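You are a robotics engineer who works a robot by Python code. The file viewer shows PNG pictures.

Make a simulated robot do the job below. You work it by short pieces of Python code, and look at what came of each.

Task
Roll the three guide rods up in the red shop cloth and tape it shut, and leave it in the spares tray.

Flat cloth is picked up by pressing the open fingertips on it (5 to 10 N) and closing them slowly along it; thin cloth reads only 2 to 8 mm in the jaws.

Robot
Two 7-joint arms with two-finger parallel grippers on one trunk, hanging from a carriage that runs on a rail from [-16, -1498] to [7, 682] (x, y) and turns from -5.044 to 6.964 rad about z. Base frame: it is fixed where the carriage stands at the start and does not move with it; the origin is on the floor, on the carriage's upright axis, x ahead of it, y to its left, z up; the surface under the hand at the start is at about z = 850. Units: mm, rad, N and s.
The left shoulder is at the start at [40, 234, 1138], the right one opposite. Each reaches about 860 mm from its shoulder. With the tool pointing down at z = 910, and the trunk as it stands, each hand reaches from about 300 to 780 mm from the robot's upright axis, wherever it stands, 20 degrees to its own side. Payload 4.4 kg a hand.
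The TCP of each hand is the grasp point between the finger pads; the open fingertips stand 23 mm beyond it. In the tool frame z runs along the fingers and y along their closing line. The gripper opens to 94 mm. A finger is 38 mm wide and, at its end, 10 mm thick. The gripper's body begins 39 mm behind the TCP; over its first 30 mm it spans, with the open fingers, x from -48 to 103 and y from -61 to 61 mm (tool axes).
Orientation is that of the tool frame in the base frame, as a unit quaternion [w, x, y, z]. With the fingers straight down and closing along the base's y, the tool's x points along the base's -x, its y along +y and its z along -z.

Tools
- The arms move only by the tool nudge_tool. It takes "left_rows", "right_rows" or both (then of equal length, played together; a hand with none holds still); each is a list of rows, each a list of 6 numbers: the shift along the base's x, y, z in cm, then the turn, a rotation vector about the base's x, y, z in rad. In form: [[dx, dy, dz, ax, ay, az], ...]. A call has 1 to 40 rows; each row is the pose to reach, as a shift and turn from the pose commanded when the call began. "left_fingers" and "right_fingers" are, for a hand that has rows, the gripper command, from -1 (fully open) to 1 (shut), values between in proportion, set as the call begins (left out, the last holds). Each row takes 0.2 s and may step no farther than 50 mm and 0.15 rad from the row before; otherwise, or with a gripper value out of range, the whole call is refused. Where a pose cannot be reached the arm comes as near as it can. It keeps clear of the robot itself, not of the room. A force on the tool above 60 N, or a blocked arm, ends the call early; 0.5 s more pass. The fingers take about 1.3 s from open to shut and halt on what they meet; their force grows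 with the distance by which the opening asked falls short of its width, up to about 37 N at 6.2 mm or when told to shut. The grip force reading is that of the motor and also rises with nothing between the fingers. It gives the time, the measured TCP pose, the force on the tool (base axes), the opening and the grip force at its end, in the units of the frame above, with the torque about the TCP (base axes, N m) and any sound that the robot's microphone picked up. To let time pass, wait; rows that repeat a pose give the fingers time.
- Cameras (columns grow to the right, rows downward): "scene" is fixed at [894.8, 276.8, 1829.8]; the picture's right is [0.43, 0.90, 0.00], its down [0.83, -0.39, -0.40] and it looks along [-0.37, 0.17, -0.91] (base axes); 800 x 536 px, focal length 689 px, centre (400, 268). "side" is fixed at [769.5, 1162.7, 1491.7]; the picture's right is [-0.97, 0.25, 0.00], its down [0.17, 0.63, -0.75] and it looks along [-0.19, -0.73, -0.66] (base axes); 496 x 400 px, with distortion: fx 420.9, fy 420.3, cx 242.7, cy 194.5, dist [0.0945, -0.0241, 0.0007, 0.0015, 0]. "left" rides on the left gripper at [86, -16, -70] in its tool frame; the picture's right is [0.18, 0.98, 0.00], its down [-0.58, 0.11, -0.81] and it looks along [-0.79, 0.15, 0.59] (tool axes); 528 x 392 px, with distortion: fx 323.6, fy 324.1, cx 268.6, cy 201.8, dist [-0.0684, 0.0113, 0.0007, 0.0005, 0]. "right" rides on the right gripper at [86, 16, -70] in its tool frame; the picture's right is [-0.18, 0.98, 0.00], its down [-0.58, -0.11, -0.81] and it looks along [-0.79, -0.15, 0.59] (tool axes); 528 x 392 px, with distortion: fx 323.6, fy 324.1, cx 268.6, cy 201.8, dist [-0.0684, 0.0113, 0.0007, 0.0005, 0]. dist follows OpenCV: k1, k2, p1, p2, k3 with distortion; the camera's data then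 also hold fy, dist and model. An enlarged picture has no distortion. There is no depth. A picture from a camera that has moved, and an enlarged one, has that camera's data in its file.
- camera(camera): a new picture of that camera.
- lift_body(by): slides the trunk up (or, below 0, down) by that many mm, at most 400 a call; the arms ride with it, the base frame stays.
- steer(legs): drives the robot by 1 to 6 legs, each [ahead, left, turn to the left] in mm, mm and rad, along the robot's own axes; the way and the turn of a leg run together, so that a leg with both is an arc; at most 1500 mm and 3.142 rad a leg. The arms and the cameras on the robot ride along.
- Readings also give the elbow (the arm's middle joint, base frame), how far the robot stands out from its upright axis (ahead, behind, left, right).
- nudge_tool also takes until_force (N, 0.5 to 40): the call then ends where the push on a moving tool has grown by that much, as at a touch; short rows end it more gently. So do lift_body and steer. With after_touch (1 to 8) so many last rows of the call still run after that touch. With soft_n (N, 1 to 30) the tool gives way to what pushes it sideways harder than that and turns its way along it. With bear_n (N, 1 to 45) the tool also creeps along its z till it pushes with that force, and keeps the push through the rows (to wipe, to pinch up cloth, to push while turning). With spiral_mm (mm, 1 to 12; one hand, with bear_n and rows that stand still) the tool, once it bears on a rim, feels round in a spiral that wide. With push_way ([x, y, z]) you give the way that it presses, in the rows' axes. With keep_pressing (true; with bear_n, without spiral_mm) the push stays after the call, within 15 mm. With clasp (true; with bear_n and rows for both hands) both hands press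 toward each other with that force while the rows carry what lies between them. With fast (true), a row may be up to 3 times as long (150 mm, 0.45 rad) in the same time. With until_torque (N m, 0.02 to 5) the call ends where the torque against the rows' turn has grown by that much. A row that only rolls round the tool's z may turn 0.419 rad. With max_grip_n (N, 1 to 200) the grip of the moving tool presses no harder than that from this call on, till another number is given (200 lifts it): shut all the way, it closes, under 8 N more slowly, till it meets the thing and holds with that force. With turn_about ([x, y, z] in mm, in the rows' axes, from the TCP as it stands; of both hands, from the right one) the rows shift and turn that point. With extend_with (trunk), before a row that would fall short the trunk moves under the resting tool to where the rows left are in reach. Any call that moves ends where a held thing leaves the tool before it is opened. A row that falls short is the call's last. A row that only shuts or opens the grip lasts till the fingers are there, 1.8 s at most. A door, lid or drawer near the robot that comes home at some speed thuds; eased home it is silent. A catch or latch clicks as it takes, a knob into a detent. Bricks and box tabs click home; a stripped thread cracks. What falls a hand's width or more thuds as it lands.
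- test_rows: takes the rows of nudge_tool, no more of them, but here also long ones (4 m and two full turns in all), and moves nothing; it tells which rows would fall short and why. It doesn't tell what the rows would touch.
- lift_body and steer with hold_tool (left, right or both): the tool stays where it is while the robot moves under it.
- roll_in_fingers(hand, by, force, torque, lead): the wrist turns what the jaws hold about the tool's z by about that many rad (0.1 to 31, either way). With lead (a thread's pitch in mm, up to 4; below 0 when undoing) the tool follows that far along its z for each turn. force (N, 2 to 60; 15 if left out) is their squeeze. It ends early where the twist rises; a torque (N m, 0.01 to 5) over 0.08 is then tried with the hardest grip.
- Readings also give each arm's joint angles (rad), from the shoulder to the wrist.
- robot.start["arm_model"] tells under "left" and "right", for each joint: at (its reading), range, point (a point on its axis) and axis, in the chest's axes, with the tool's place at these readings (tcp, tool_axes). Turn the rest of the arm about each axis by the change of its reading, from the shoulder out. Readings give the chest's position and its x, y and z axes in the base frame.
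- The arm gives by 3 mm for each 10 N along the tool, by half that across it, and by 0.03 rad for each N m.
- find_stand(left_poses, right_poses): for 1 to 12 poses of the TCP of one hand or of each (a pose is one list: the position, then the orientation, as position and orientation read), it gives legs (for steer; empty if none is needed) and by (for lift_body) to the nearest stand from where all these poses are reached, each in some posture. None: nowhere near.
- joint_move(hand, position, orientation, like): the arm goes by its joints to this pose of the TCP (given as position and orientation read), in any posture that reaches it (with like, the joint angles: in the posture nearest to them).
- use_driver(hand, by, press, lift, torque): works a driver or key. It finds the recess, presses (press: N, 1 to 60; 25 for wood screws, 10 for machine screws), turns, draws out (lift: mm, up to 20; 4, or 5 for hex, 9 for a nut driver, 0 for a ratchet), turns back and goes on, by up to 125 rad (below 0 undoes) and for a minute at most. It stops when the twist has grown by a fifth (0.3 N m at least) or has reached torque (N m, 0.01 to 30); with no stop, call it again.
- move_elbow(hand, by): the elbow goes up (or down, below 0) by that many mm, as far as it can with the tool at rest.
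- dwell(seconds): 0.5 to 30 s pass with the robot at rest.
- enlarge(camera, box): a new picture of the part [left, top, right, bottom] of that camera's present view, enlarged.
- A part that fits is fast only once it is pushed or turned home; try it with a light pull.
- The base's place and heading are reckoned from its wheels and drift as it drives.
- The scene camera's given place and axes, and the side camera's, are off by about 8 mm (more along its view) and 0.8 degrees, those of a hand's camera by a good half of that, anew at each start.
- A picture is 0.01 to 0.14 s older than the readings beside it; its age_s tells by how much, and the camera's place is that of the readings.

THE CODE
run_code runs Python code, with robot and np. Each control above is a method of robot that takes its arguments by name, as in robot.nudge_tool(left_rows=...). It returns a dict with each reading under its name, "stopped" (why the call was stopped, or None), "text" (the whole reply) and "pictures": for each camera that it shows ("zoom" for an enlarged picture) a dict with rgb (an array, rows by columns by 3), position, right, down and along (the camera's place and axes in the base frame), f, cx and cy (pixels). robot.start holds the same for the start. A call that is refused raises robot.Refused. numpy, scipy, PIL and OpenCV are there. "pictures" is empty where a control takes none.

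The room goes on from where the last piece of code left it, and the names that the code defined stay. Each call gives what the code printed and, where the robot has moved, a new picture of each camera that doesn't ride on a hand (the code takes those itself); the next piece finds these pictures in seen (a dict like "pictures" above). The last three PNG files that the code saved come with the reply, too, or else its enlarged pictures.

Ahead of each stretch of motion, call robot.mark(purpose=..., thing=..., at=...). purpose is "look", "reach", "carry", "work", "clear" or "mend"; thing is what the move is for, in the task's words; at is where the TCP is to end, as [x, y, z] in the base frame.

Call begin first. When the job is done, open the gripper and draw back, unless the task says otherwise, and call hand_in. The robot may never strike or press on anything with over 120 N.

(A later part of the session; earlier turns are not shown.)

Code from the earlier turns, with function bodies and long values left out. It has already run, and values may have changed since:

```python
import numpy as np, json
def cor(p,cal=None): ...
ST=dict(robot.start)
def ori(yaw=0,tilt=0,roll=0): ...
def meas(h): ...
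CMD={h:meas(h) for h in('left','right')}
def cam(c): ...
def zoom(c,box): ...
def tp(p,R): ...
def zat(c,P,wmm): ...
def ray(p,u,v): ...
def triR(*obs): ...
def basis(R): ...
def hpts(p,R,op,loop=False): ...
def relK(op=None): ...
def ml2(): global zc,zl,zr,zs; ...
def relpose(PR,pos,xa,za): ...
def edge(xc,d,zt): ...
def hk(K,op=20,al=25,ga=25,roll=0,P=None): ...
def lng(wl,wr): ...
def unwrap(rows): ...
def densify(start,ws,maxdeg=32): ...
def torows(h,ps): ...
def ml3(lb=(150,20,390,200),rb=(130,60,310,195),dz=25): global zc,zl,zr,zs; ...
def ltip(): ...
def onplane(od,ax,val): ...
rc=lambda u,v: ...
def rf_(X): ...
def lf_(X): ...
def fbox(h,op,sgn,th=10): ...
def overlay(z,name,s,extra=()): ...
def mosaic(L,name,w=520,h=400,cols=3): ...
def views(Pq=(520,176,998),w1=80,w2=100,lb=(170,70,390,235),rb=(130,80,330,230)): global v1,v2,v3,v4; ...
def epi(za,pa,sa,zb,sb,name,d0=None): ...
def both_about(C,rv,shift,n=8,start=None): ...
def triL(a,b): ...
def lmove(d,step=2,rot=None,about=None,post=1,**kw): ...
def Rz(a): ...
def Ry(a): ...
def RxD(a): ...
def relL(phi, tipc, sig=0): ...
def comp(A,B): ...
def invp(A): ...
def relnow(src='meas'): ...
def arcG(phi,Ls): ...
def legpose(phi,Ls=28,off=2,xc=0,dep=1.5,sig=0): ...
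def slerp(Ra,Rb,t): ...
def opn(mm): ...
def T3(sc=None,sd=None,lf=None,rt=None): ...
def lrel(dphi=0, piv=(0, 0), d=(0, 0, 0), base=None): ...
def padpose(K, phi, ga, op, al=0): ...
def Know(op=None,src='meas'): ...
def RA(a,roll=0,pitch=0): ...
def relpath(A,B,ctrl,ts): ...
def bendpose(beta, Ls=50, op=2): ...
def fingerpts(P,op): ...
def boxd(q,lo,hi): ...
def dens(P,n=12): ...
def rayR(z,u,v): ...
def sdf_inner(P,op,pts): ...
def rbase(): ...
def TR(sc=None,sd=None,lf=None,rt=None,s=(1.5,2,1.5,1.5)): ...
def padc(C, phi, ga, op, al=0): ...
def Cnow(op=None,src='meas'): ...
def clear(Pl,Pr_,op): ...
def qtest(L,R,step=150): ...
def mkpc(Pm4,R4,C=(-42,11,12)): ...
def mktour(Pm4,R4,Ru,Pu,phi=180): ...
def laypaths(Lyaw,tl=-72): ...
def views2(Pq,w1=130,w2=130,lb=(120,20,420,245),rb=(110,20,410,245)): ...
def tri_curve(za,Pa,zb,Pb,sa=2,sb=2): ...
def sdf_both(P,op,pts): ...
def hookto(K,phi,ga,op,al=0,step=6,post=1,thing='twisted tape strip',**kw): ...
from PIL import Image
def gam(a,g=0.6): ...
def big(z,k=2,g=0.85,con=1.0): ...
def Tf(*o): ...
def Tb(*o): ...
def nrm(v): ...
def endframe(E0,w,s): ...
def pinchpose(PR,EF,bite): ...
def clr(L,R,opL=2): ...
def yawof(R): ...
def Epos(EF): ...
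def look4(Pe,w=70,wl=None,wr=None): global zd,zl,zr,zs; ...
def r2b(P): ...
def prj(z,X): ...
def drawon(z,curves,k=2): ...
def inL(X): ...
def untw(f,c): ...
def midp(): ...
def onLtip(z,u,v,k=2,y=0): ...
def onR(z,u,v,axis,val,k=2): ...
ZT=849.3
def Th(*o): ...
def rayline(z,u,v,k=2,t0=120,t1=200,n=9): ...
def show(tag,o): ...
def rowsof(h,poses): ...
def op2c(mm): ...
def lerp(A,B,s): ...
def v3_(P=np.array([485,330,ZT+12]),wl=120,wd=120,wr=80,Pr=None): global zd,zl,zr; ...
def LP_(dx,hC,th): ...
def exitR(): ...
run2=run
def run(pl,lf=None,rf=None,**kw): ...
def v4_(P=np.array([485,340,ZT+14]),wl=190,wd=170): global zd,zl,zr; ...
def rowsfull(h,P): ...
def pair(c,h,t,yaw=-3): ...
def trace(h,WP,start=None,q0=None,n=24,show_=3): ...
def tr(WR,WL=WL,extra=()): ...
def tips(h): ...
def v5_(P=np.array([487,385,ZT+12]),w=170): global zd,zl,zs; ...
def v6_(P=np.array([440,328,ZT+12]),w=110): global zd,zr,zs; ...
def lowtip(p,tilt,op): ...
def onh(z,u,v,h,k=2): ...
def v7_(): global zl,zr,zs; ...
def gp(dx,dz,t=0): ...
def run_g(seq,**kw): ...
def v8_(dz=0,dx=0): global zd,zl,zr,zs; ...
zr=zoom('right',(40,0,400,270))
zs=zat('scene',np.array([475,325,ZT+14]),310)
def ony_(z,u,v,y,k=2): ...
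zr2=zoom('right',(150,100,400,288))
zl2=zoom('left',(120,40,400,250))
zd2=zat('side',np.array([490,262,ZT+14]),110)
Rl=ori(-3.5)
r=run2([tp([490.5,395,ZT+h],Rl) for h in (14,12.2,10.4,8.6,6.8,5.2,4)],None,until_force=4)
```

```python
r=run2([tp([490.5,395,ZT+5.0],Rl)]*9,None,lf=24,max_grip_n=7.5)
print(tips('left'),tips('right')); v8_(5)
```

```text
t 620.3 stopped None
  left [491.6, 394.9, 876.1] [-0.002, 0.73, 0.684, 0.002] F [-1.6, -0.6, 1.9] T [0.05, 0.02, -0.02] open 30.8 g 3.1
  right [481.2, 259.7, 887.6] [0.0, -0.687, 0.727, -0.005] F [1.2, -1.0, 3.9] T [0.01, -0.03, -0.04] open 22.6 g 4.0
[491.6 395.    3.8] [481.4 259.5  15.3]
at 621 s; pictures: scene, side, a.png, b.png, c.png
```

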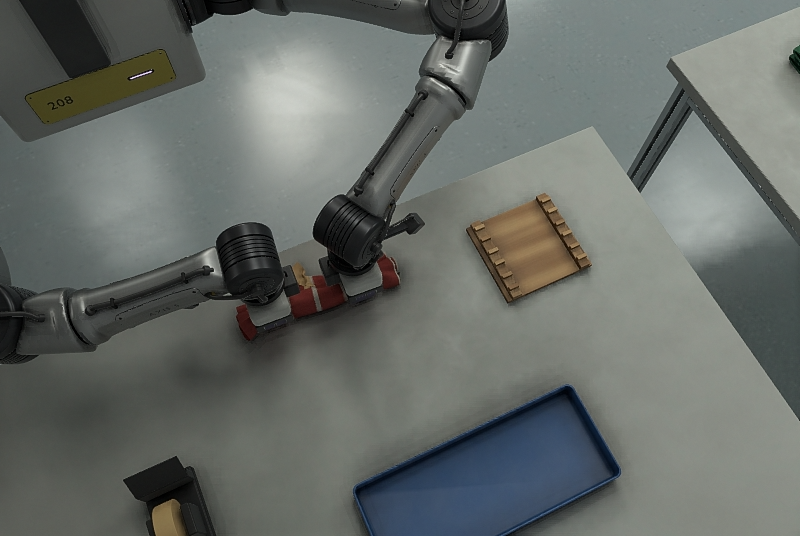

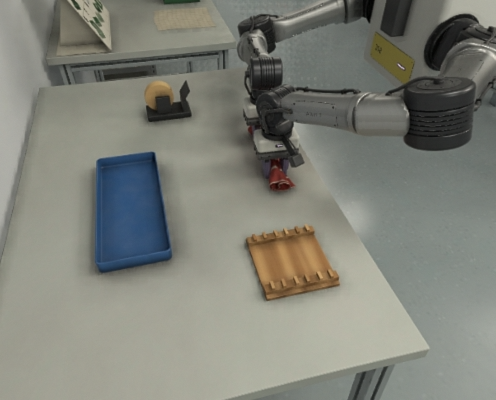

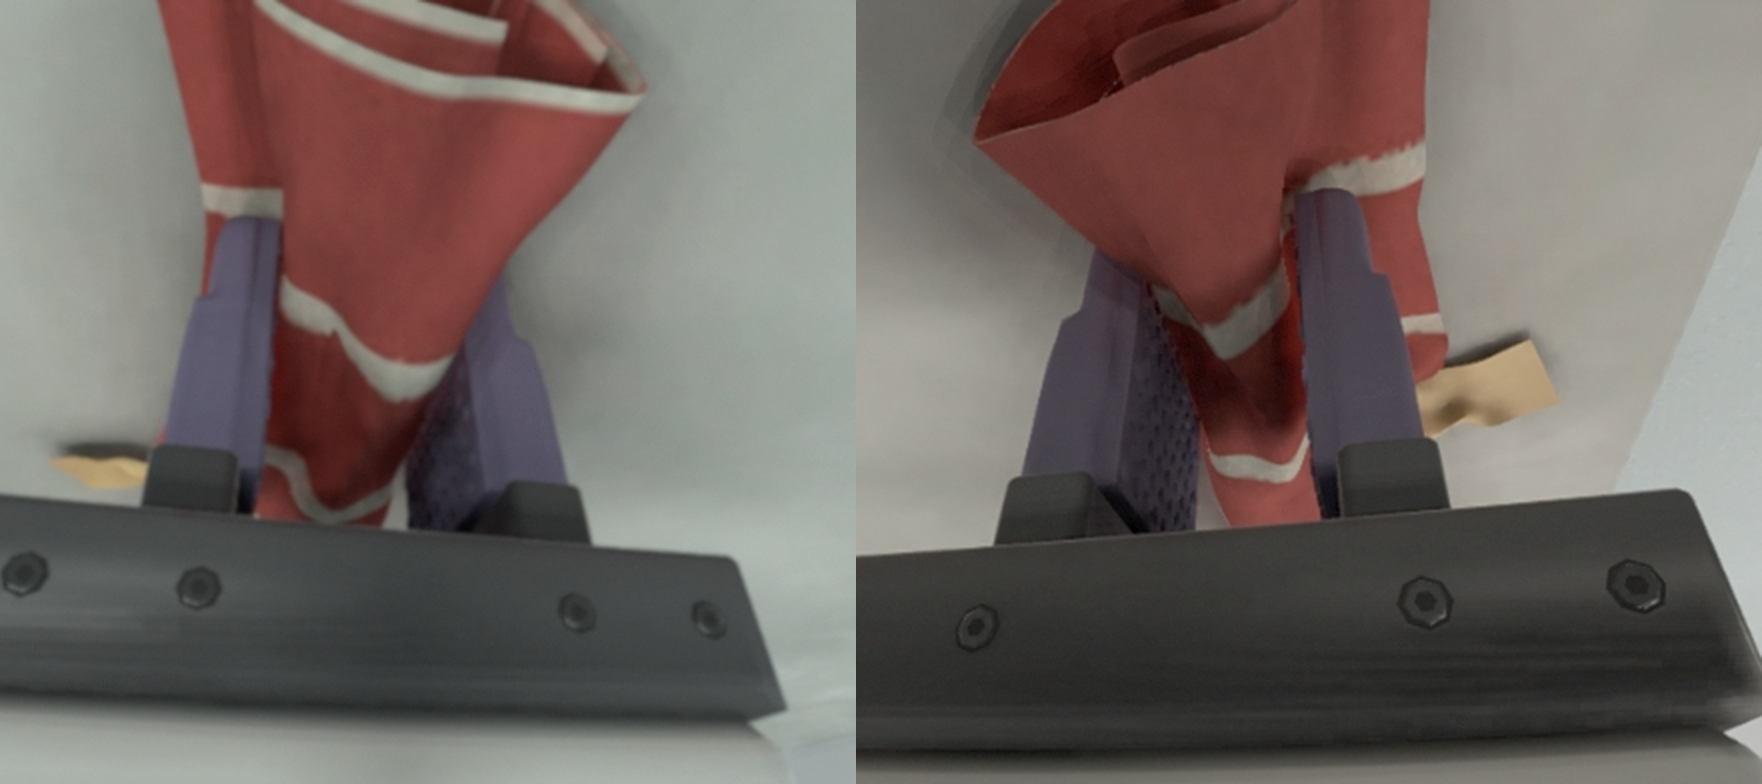

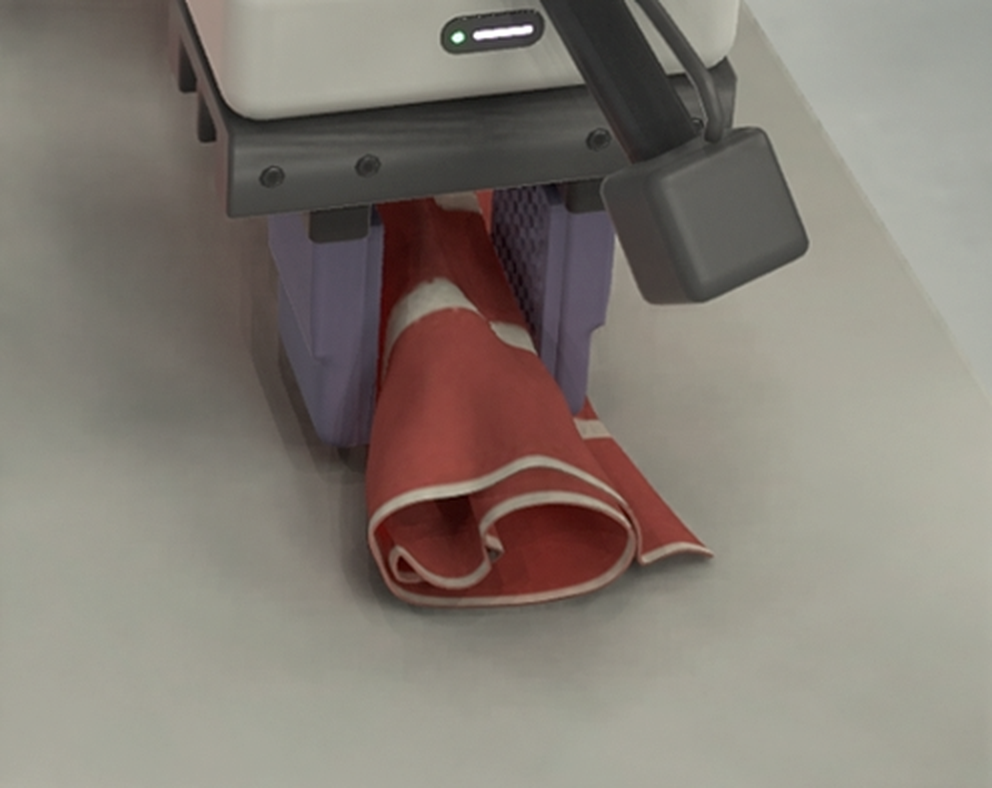

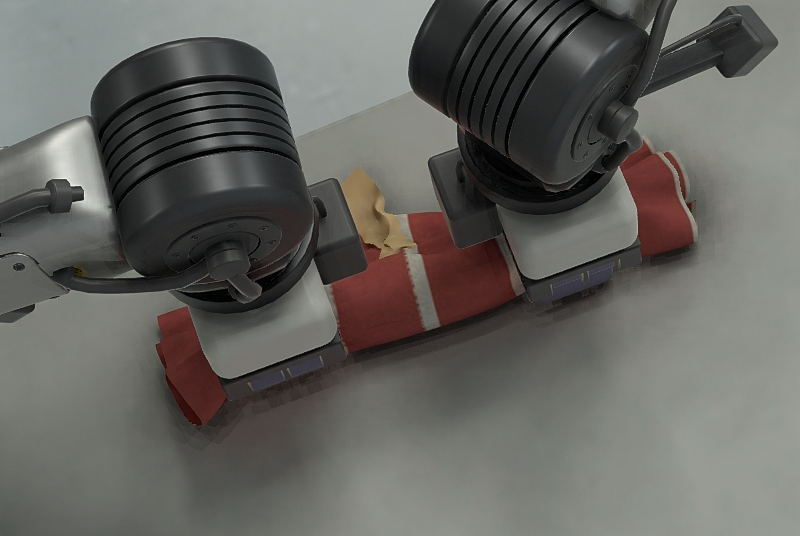

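```python
robot.mark(purpose='work',thing='grip the rolled cloth by its top rod',at=[491,395,ZT+38])
pR,RR_=CMD['right']
hs=(6,7.5,9,10.5,12,13.3,14.3,15,15,15,15)
r=run2([tp([490.5,395,ZT+h],Rl) for h in hs],[(pR+[0,0,2.0*min(1,(i+1)/8)],RR_) for i in range(len(hs))],lf=10,rf=10,max_grip_n=7.5)
print(tips('left'),tips('right')); v8_(10)
```

```text
t 623.8 stopped None
  left [490.9, 395.5, 886.8] [0.002, 0.73, 0.683, 0.0] F [0.4, -0.1, 3.2] T [0.0, 0.02, -0.02] open 23.2 g 5.5
  right [481.6, 260.6, 888.4] [0.002, -0.686, 0.727, -0.004] F [-1.0, -0.5, 2.3] T [0.01, 0.0, 0.04] open 20.9 g 6.3
[491.  395.4  14.5] [481.8 260.5  16.1]
at 624 s; pictures: scene, side, a.png, b.png, c.png
```

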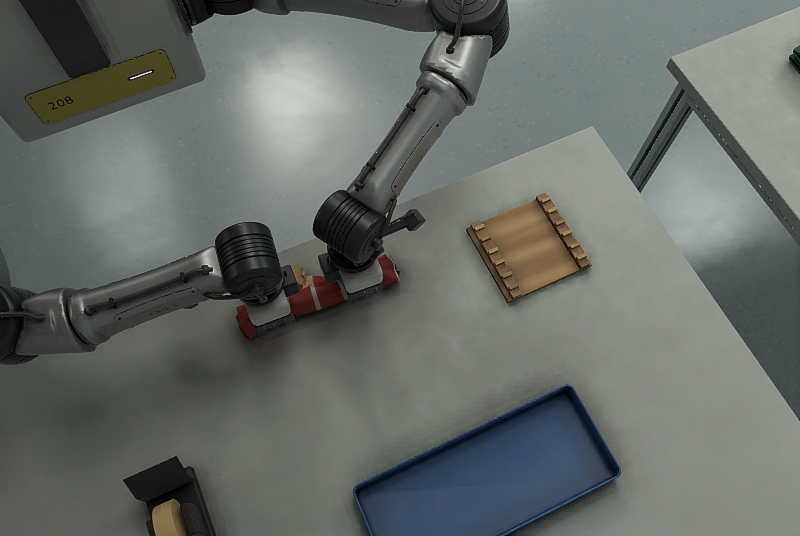

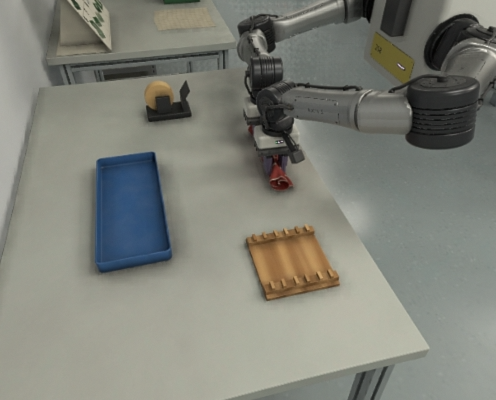

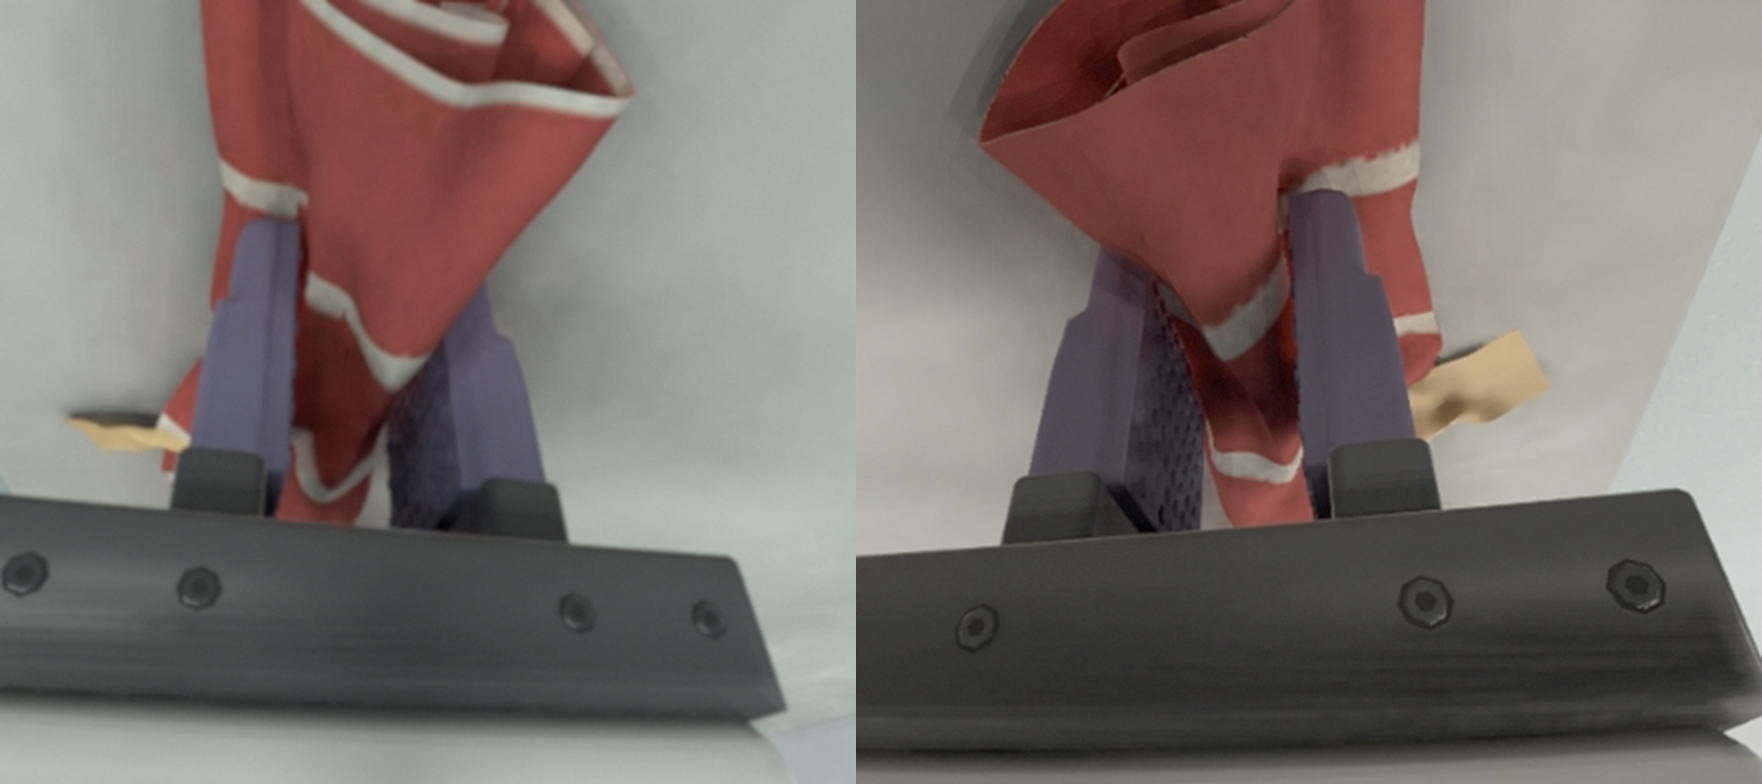

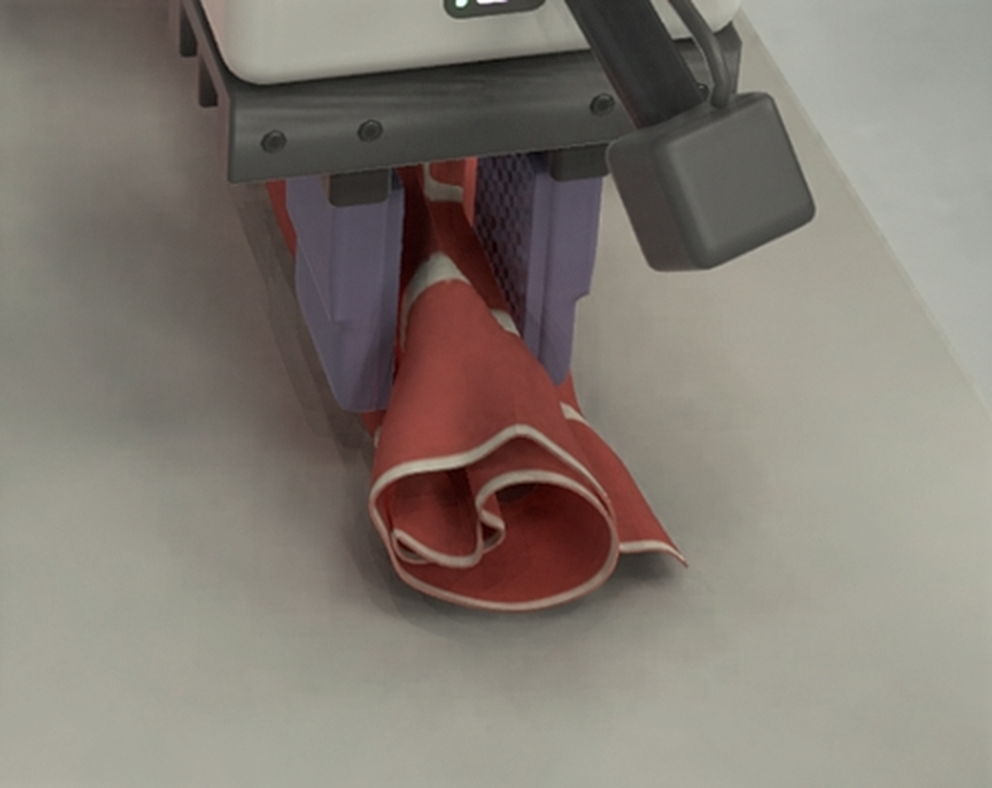

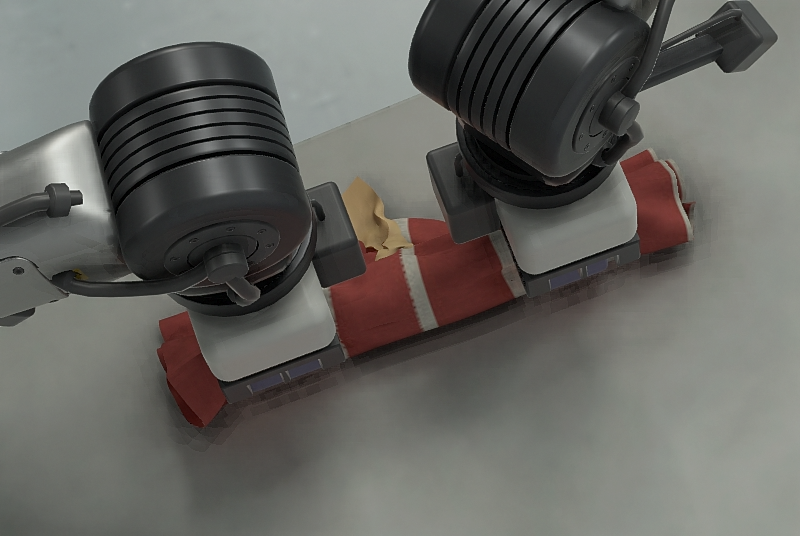

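```python
pL,RL_=CMD['left']; pR,RR_=CMD['right']
ds=(0.8,1.6,2.3,2.8,2.8,2.8,2.8)
r=run2([(pL+[0,0,d],RL_) for d in ds],[(pR+[0,0,d*0.8],RR_) for d in ds])
print(tips('left'),tips('right')); v8_(10)
```

```text
t 626.6 stopped None
  left [491.4, 393.8, 889.7] [0.001, 0.73, 0.683, -0.001] F [-0.5, 1.1, 0.8] T [0.0, -0.01, 0.03] open 21.4 g 5.3
  right [480.9, 260.3, 891.4] [-0.001, -0.686, 0.727, -0.003] F [0.6, -0.7, -1.1] T [0.02, 0.0, 0.02] open 19.9 g 4.7
[491.4 393.7  17.4] [481.  260.2  19.1]
at 627 s; pictures: scene, side, a.png, b.png, c.png
```

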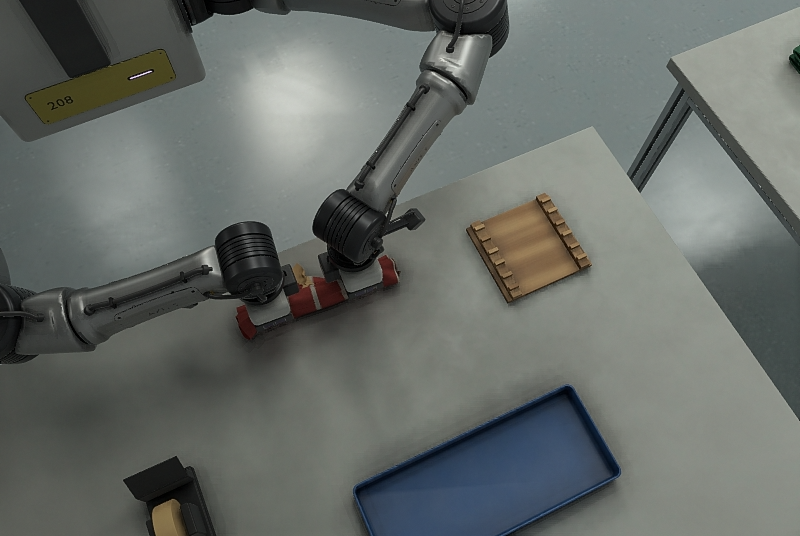

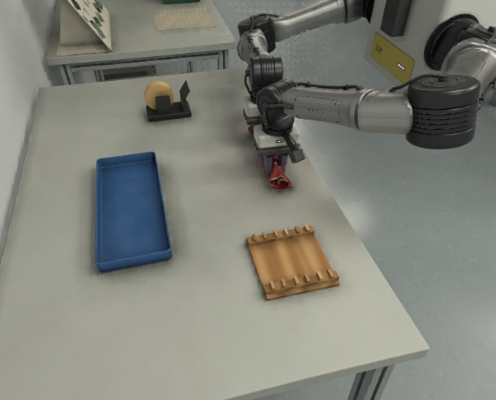

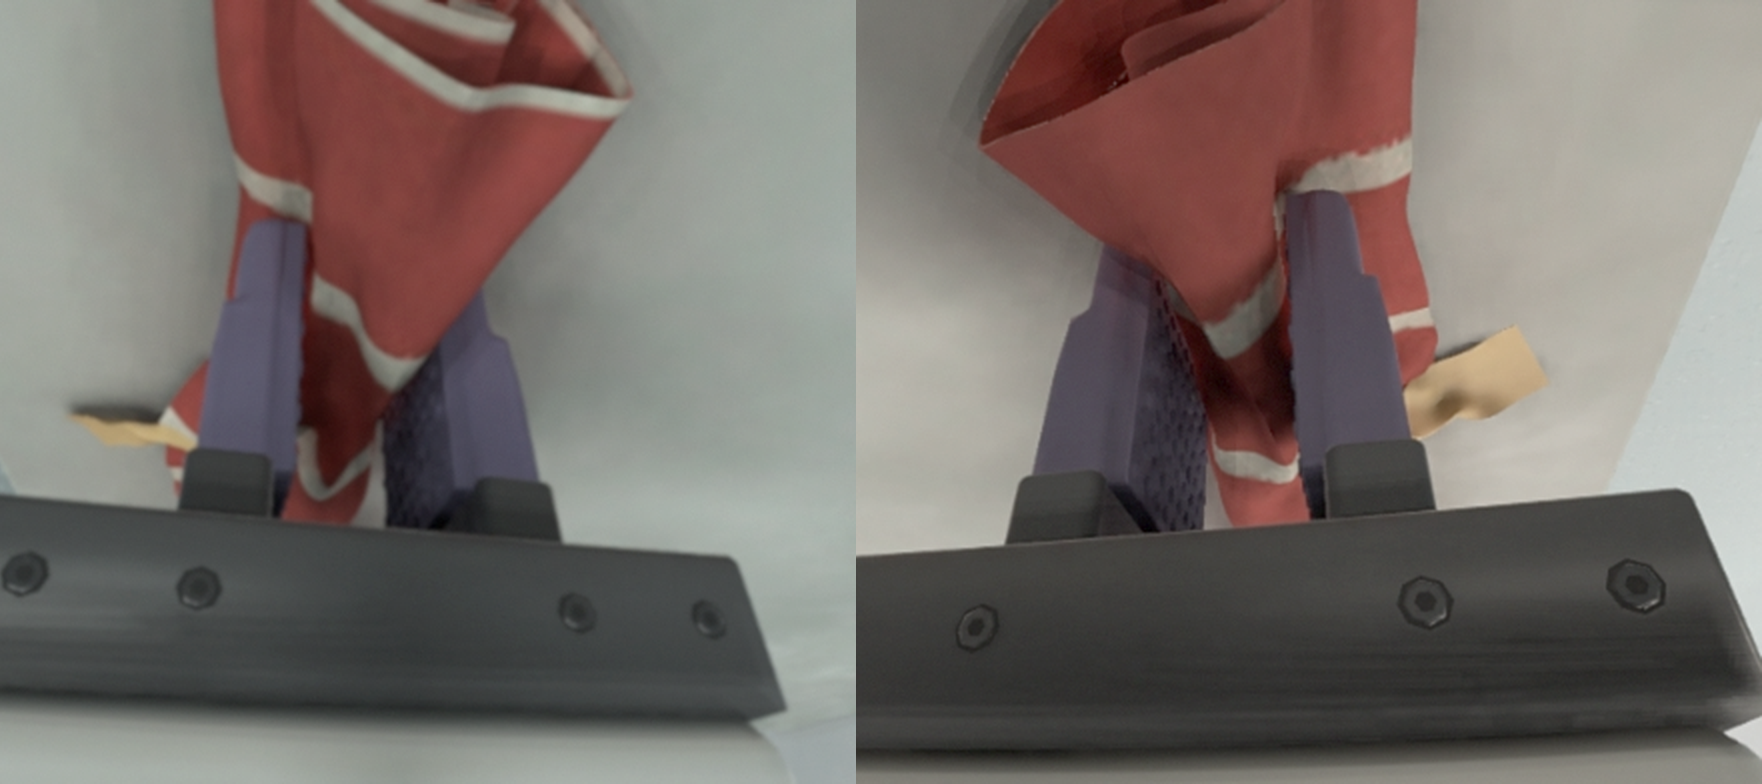

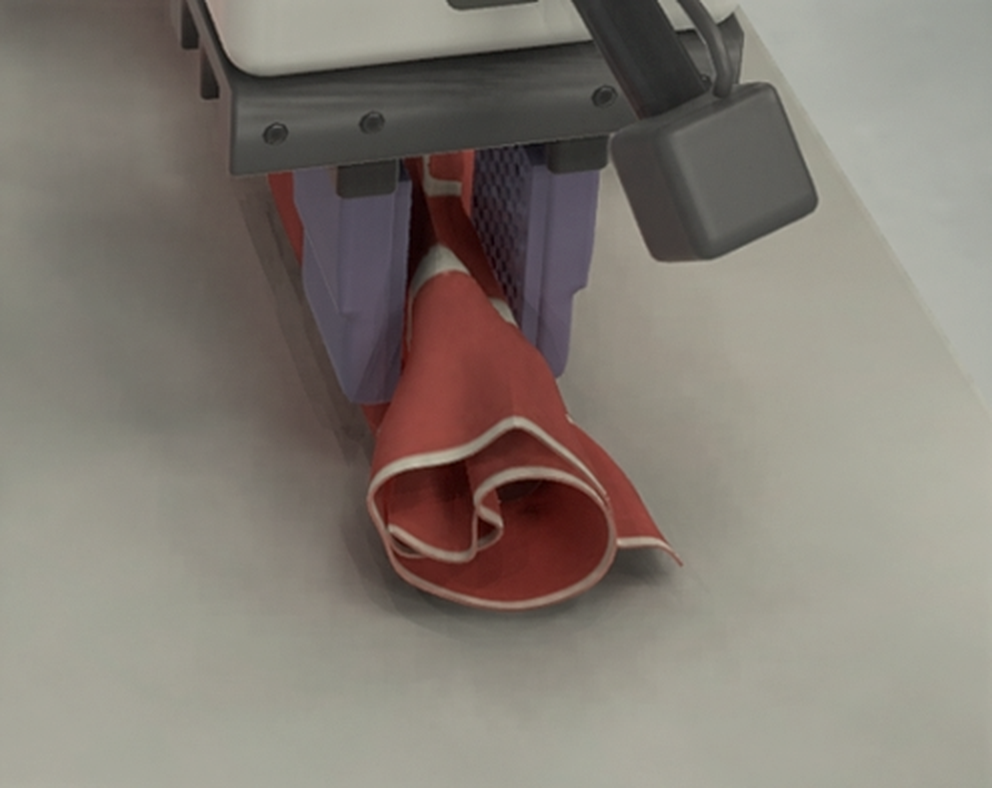

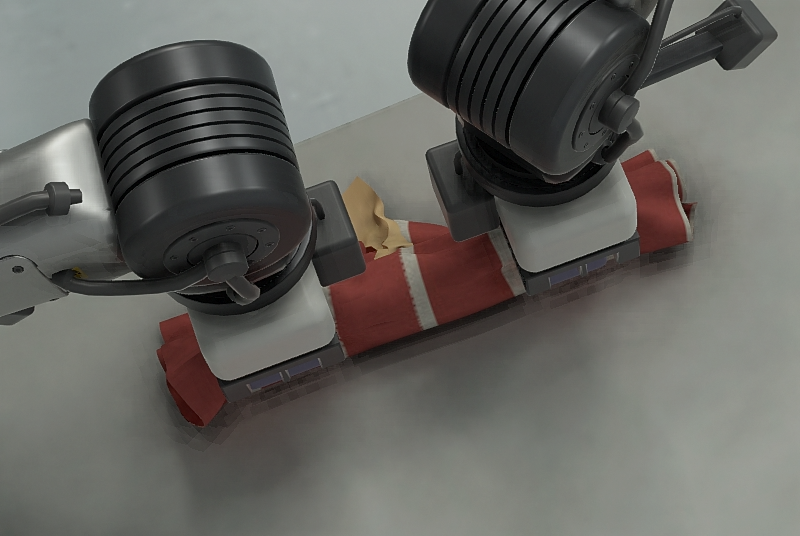

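```python
r=run2([CMD['left']]*4,[CMD['right']]*4,max_grip_n=26)
G0={h:CMD[h] for h in('left','right')}
C0=np.array([486.2,327,ZT+10]); AX=Rz(-4.2).apply([0,1,0]); FW=Rz(-4.2).apply([1,0,0])
print(tips('left'),tips('right'))
if ST['left_opening']>14 and ST['right_opening']>14:
    robot.mark(purpose='work',thing='roll the flap and tape under the rolled cloth',at=[491,394,ZT+52])
    r=run_g([(0,z) for z in (1,2.5,4.5,7,9.5,11,11,11,11)])
    print(r['left_mean force'],r['right_mean force'])
print(tips('left'),tips('right')); v8_(20)
```

```text
t 627.5 stopped None
  left [491.3, 393.9, 890.2] [0.001, 0.73, 0.683, -0.001] F [-1.2, 0.7, 2.2] T [0.0, 0.03, 0.01] open 19.9 g 21.6
  right [480.8, 260.4, 891.6] [-0.001, -0.687, 0.727, -0.003] F [-0.2, 0.1, 0.3] T [0.02, 0.0, -0.05] open 18.2 g 21.0
[491.3 393.8  17.9] [480.9 260.3  19.3]
t 629.4 stopped None
  left [489.3, 394.2, 898.5] [0.0, 0.729, 0.685, 0.001] F [0.4, 1.0, -2.9] T [-0.06, -0.01, 0.09] open 17.8 g 20.5
  right [480.0, 260.7, 900.0] [-0.003, -0.687, 0.727, -0.004] F [-0.4, -0.6, -5.2] T [-0.11, 0.03, 0.01] open 18.2 g 20.6
[0.56, 1.28, -2.68] [-0.75, -1.49, -4.55]
[489.3 394.2  26.2] [480.  260.5  27.7]
at 629 s; pictures: scene, side, a.png, b.png, c.png
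```

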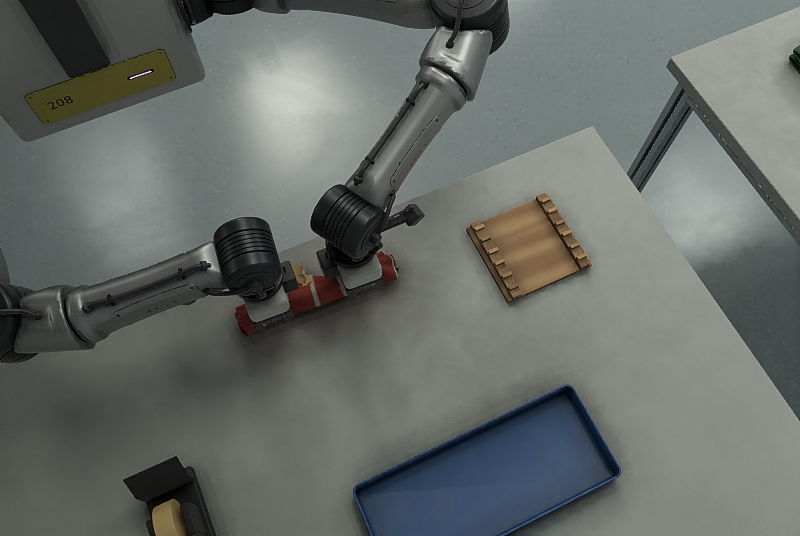

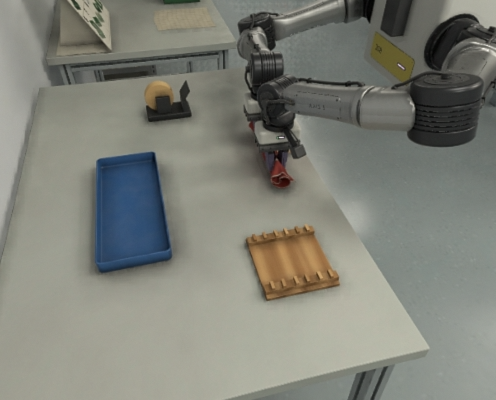

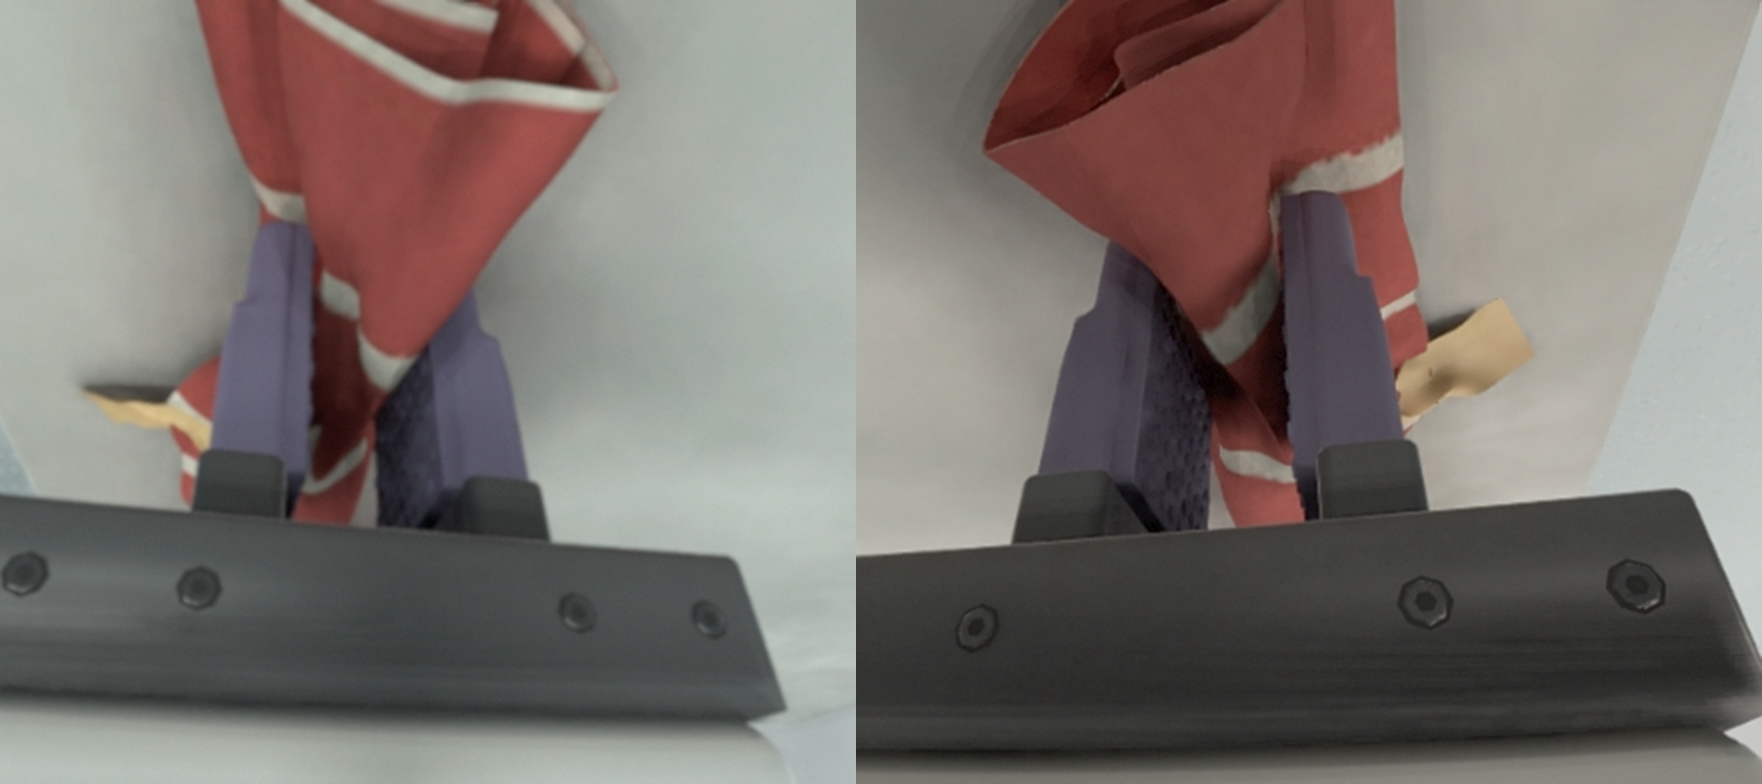

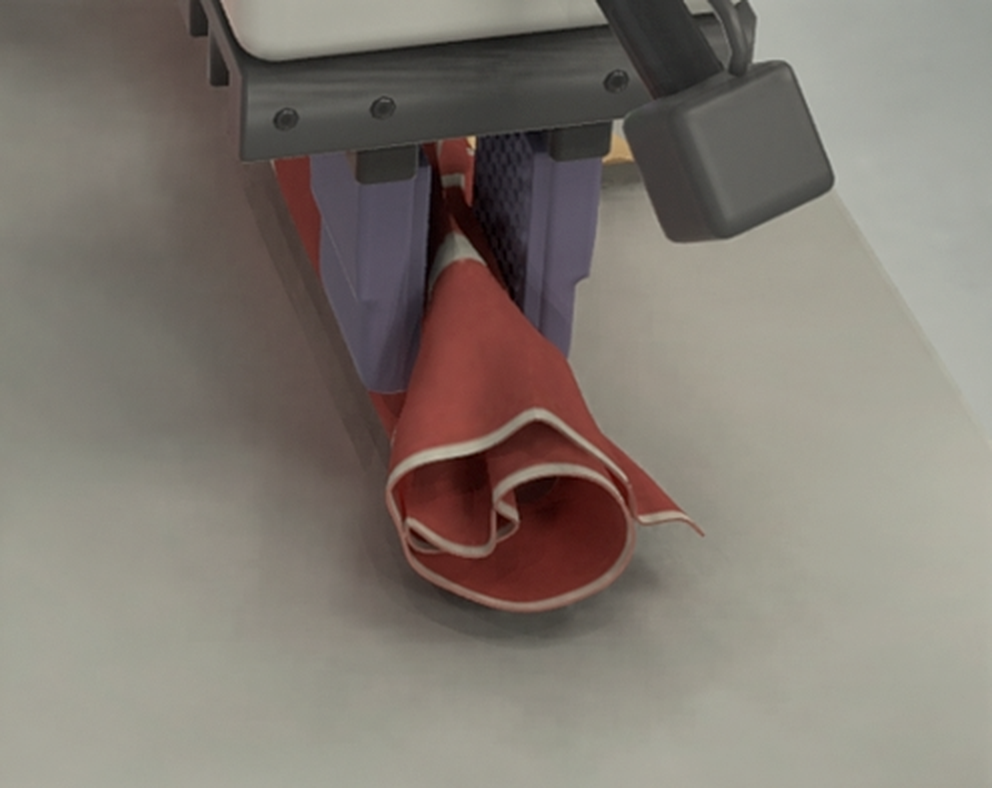

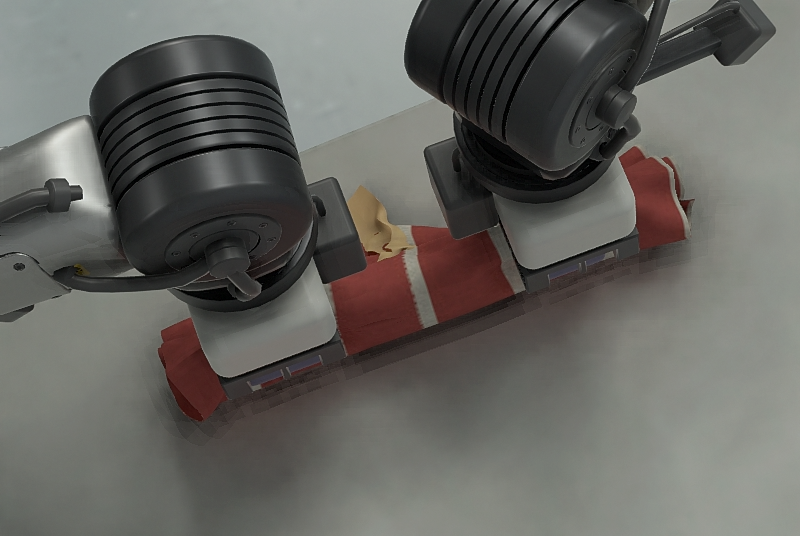

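```python
seq=[(0,15,0),(0,21,0),(1,28,-2),(3,35,-5),(7,42,-9),(13,48,-13),(20,53,-17),(27,56,-21),(33,58,-24),(36,59,-25),(36,59,-25)]
P=[gp(*s) for s in seq]
t_=robot.test_rows(left_rows=rowsof('left',[p[0] for p in P]),right_rows=rowsof('right',[p[1] for p in P]))['text']; print(t_[:200])
if t_.startswith('every'):
    robot.mark(purpose='work',thing='roll the flap and tape under the rolled cloth',at=list(np.round(P[-1][0][0],0)))
    r=run_g(seq); print(r['left_mean force'],r['right_mean force'])
print(tips('left'),tips('right')); v8_(60,30)
```

```text
every row is in reach
t 631.8 stopped None
  left [513.6, 393.9, 944.1] [0.159, 0.711, 0.67, 0.144] F [0.7, 0.0, -2.7] T [-0.02, 0.05, -0.04] open 18.0 g 20.4
  right [502.2, 259.4, 946.1] [0.144, -0.67, 0.709, -0.163] F [-0.2, 0.8, -4.7] T [-0.08, 0.05, 0.03] open 17.8 g 19.8
Traceback (most recent call last):
  File "code345", line 6, in <module>
    r=run_g(seq); print(r['left_mean force'],r['right_mean force'])
                        ~^^^^^^^^^^^^^^^^^^^
KeyError: 'left_mean force'
at 632 s; pictures: scene, side
```

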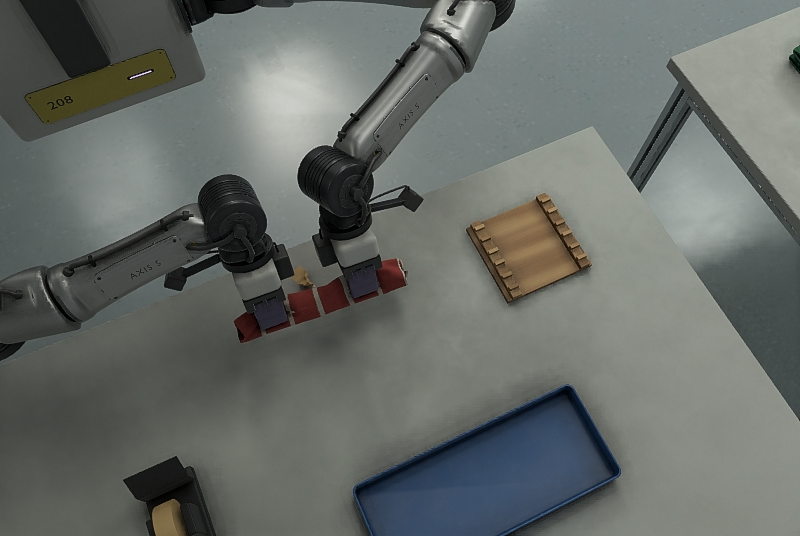

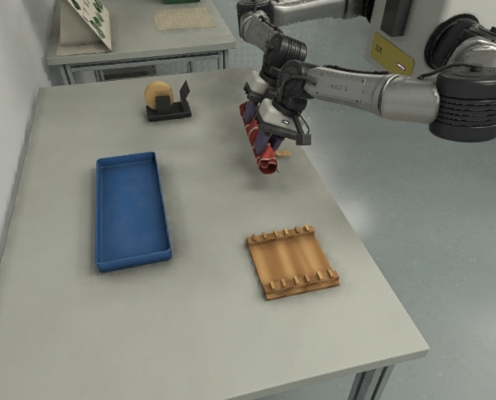

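```python
zs=zat('scene',np.array([470,325,ZT+25]),200); zd=zat('side',np.array([480,370,ZT+35]),230)
big(zs).save('a.png'); big(zd).save('b.png')
zr=cam('right'); zl=cam('left')
Image.fromarray(np.hstack([np.array(big(zl,2))[:,:850],np.array(big(zr,2,0.7))[:,200:]])).save('c.png')
```

```text
at 635 s; pictures: a.png, b.png, c.png
```

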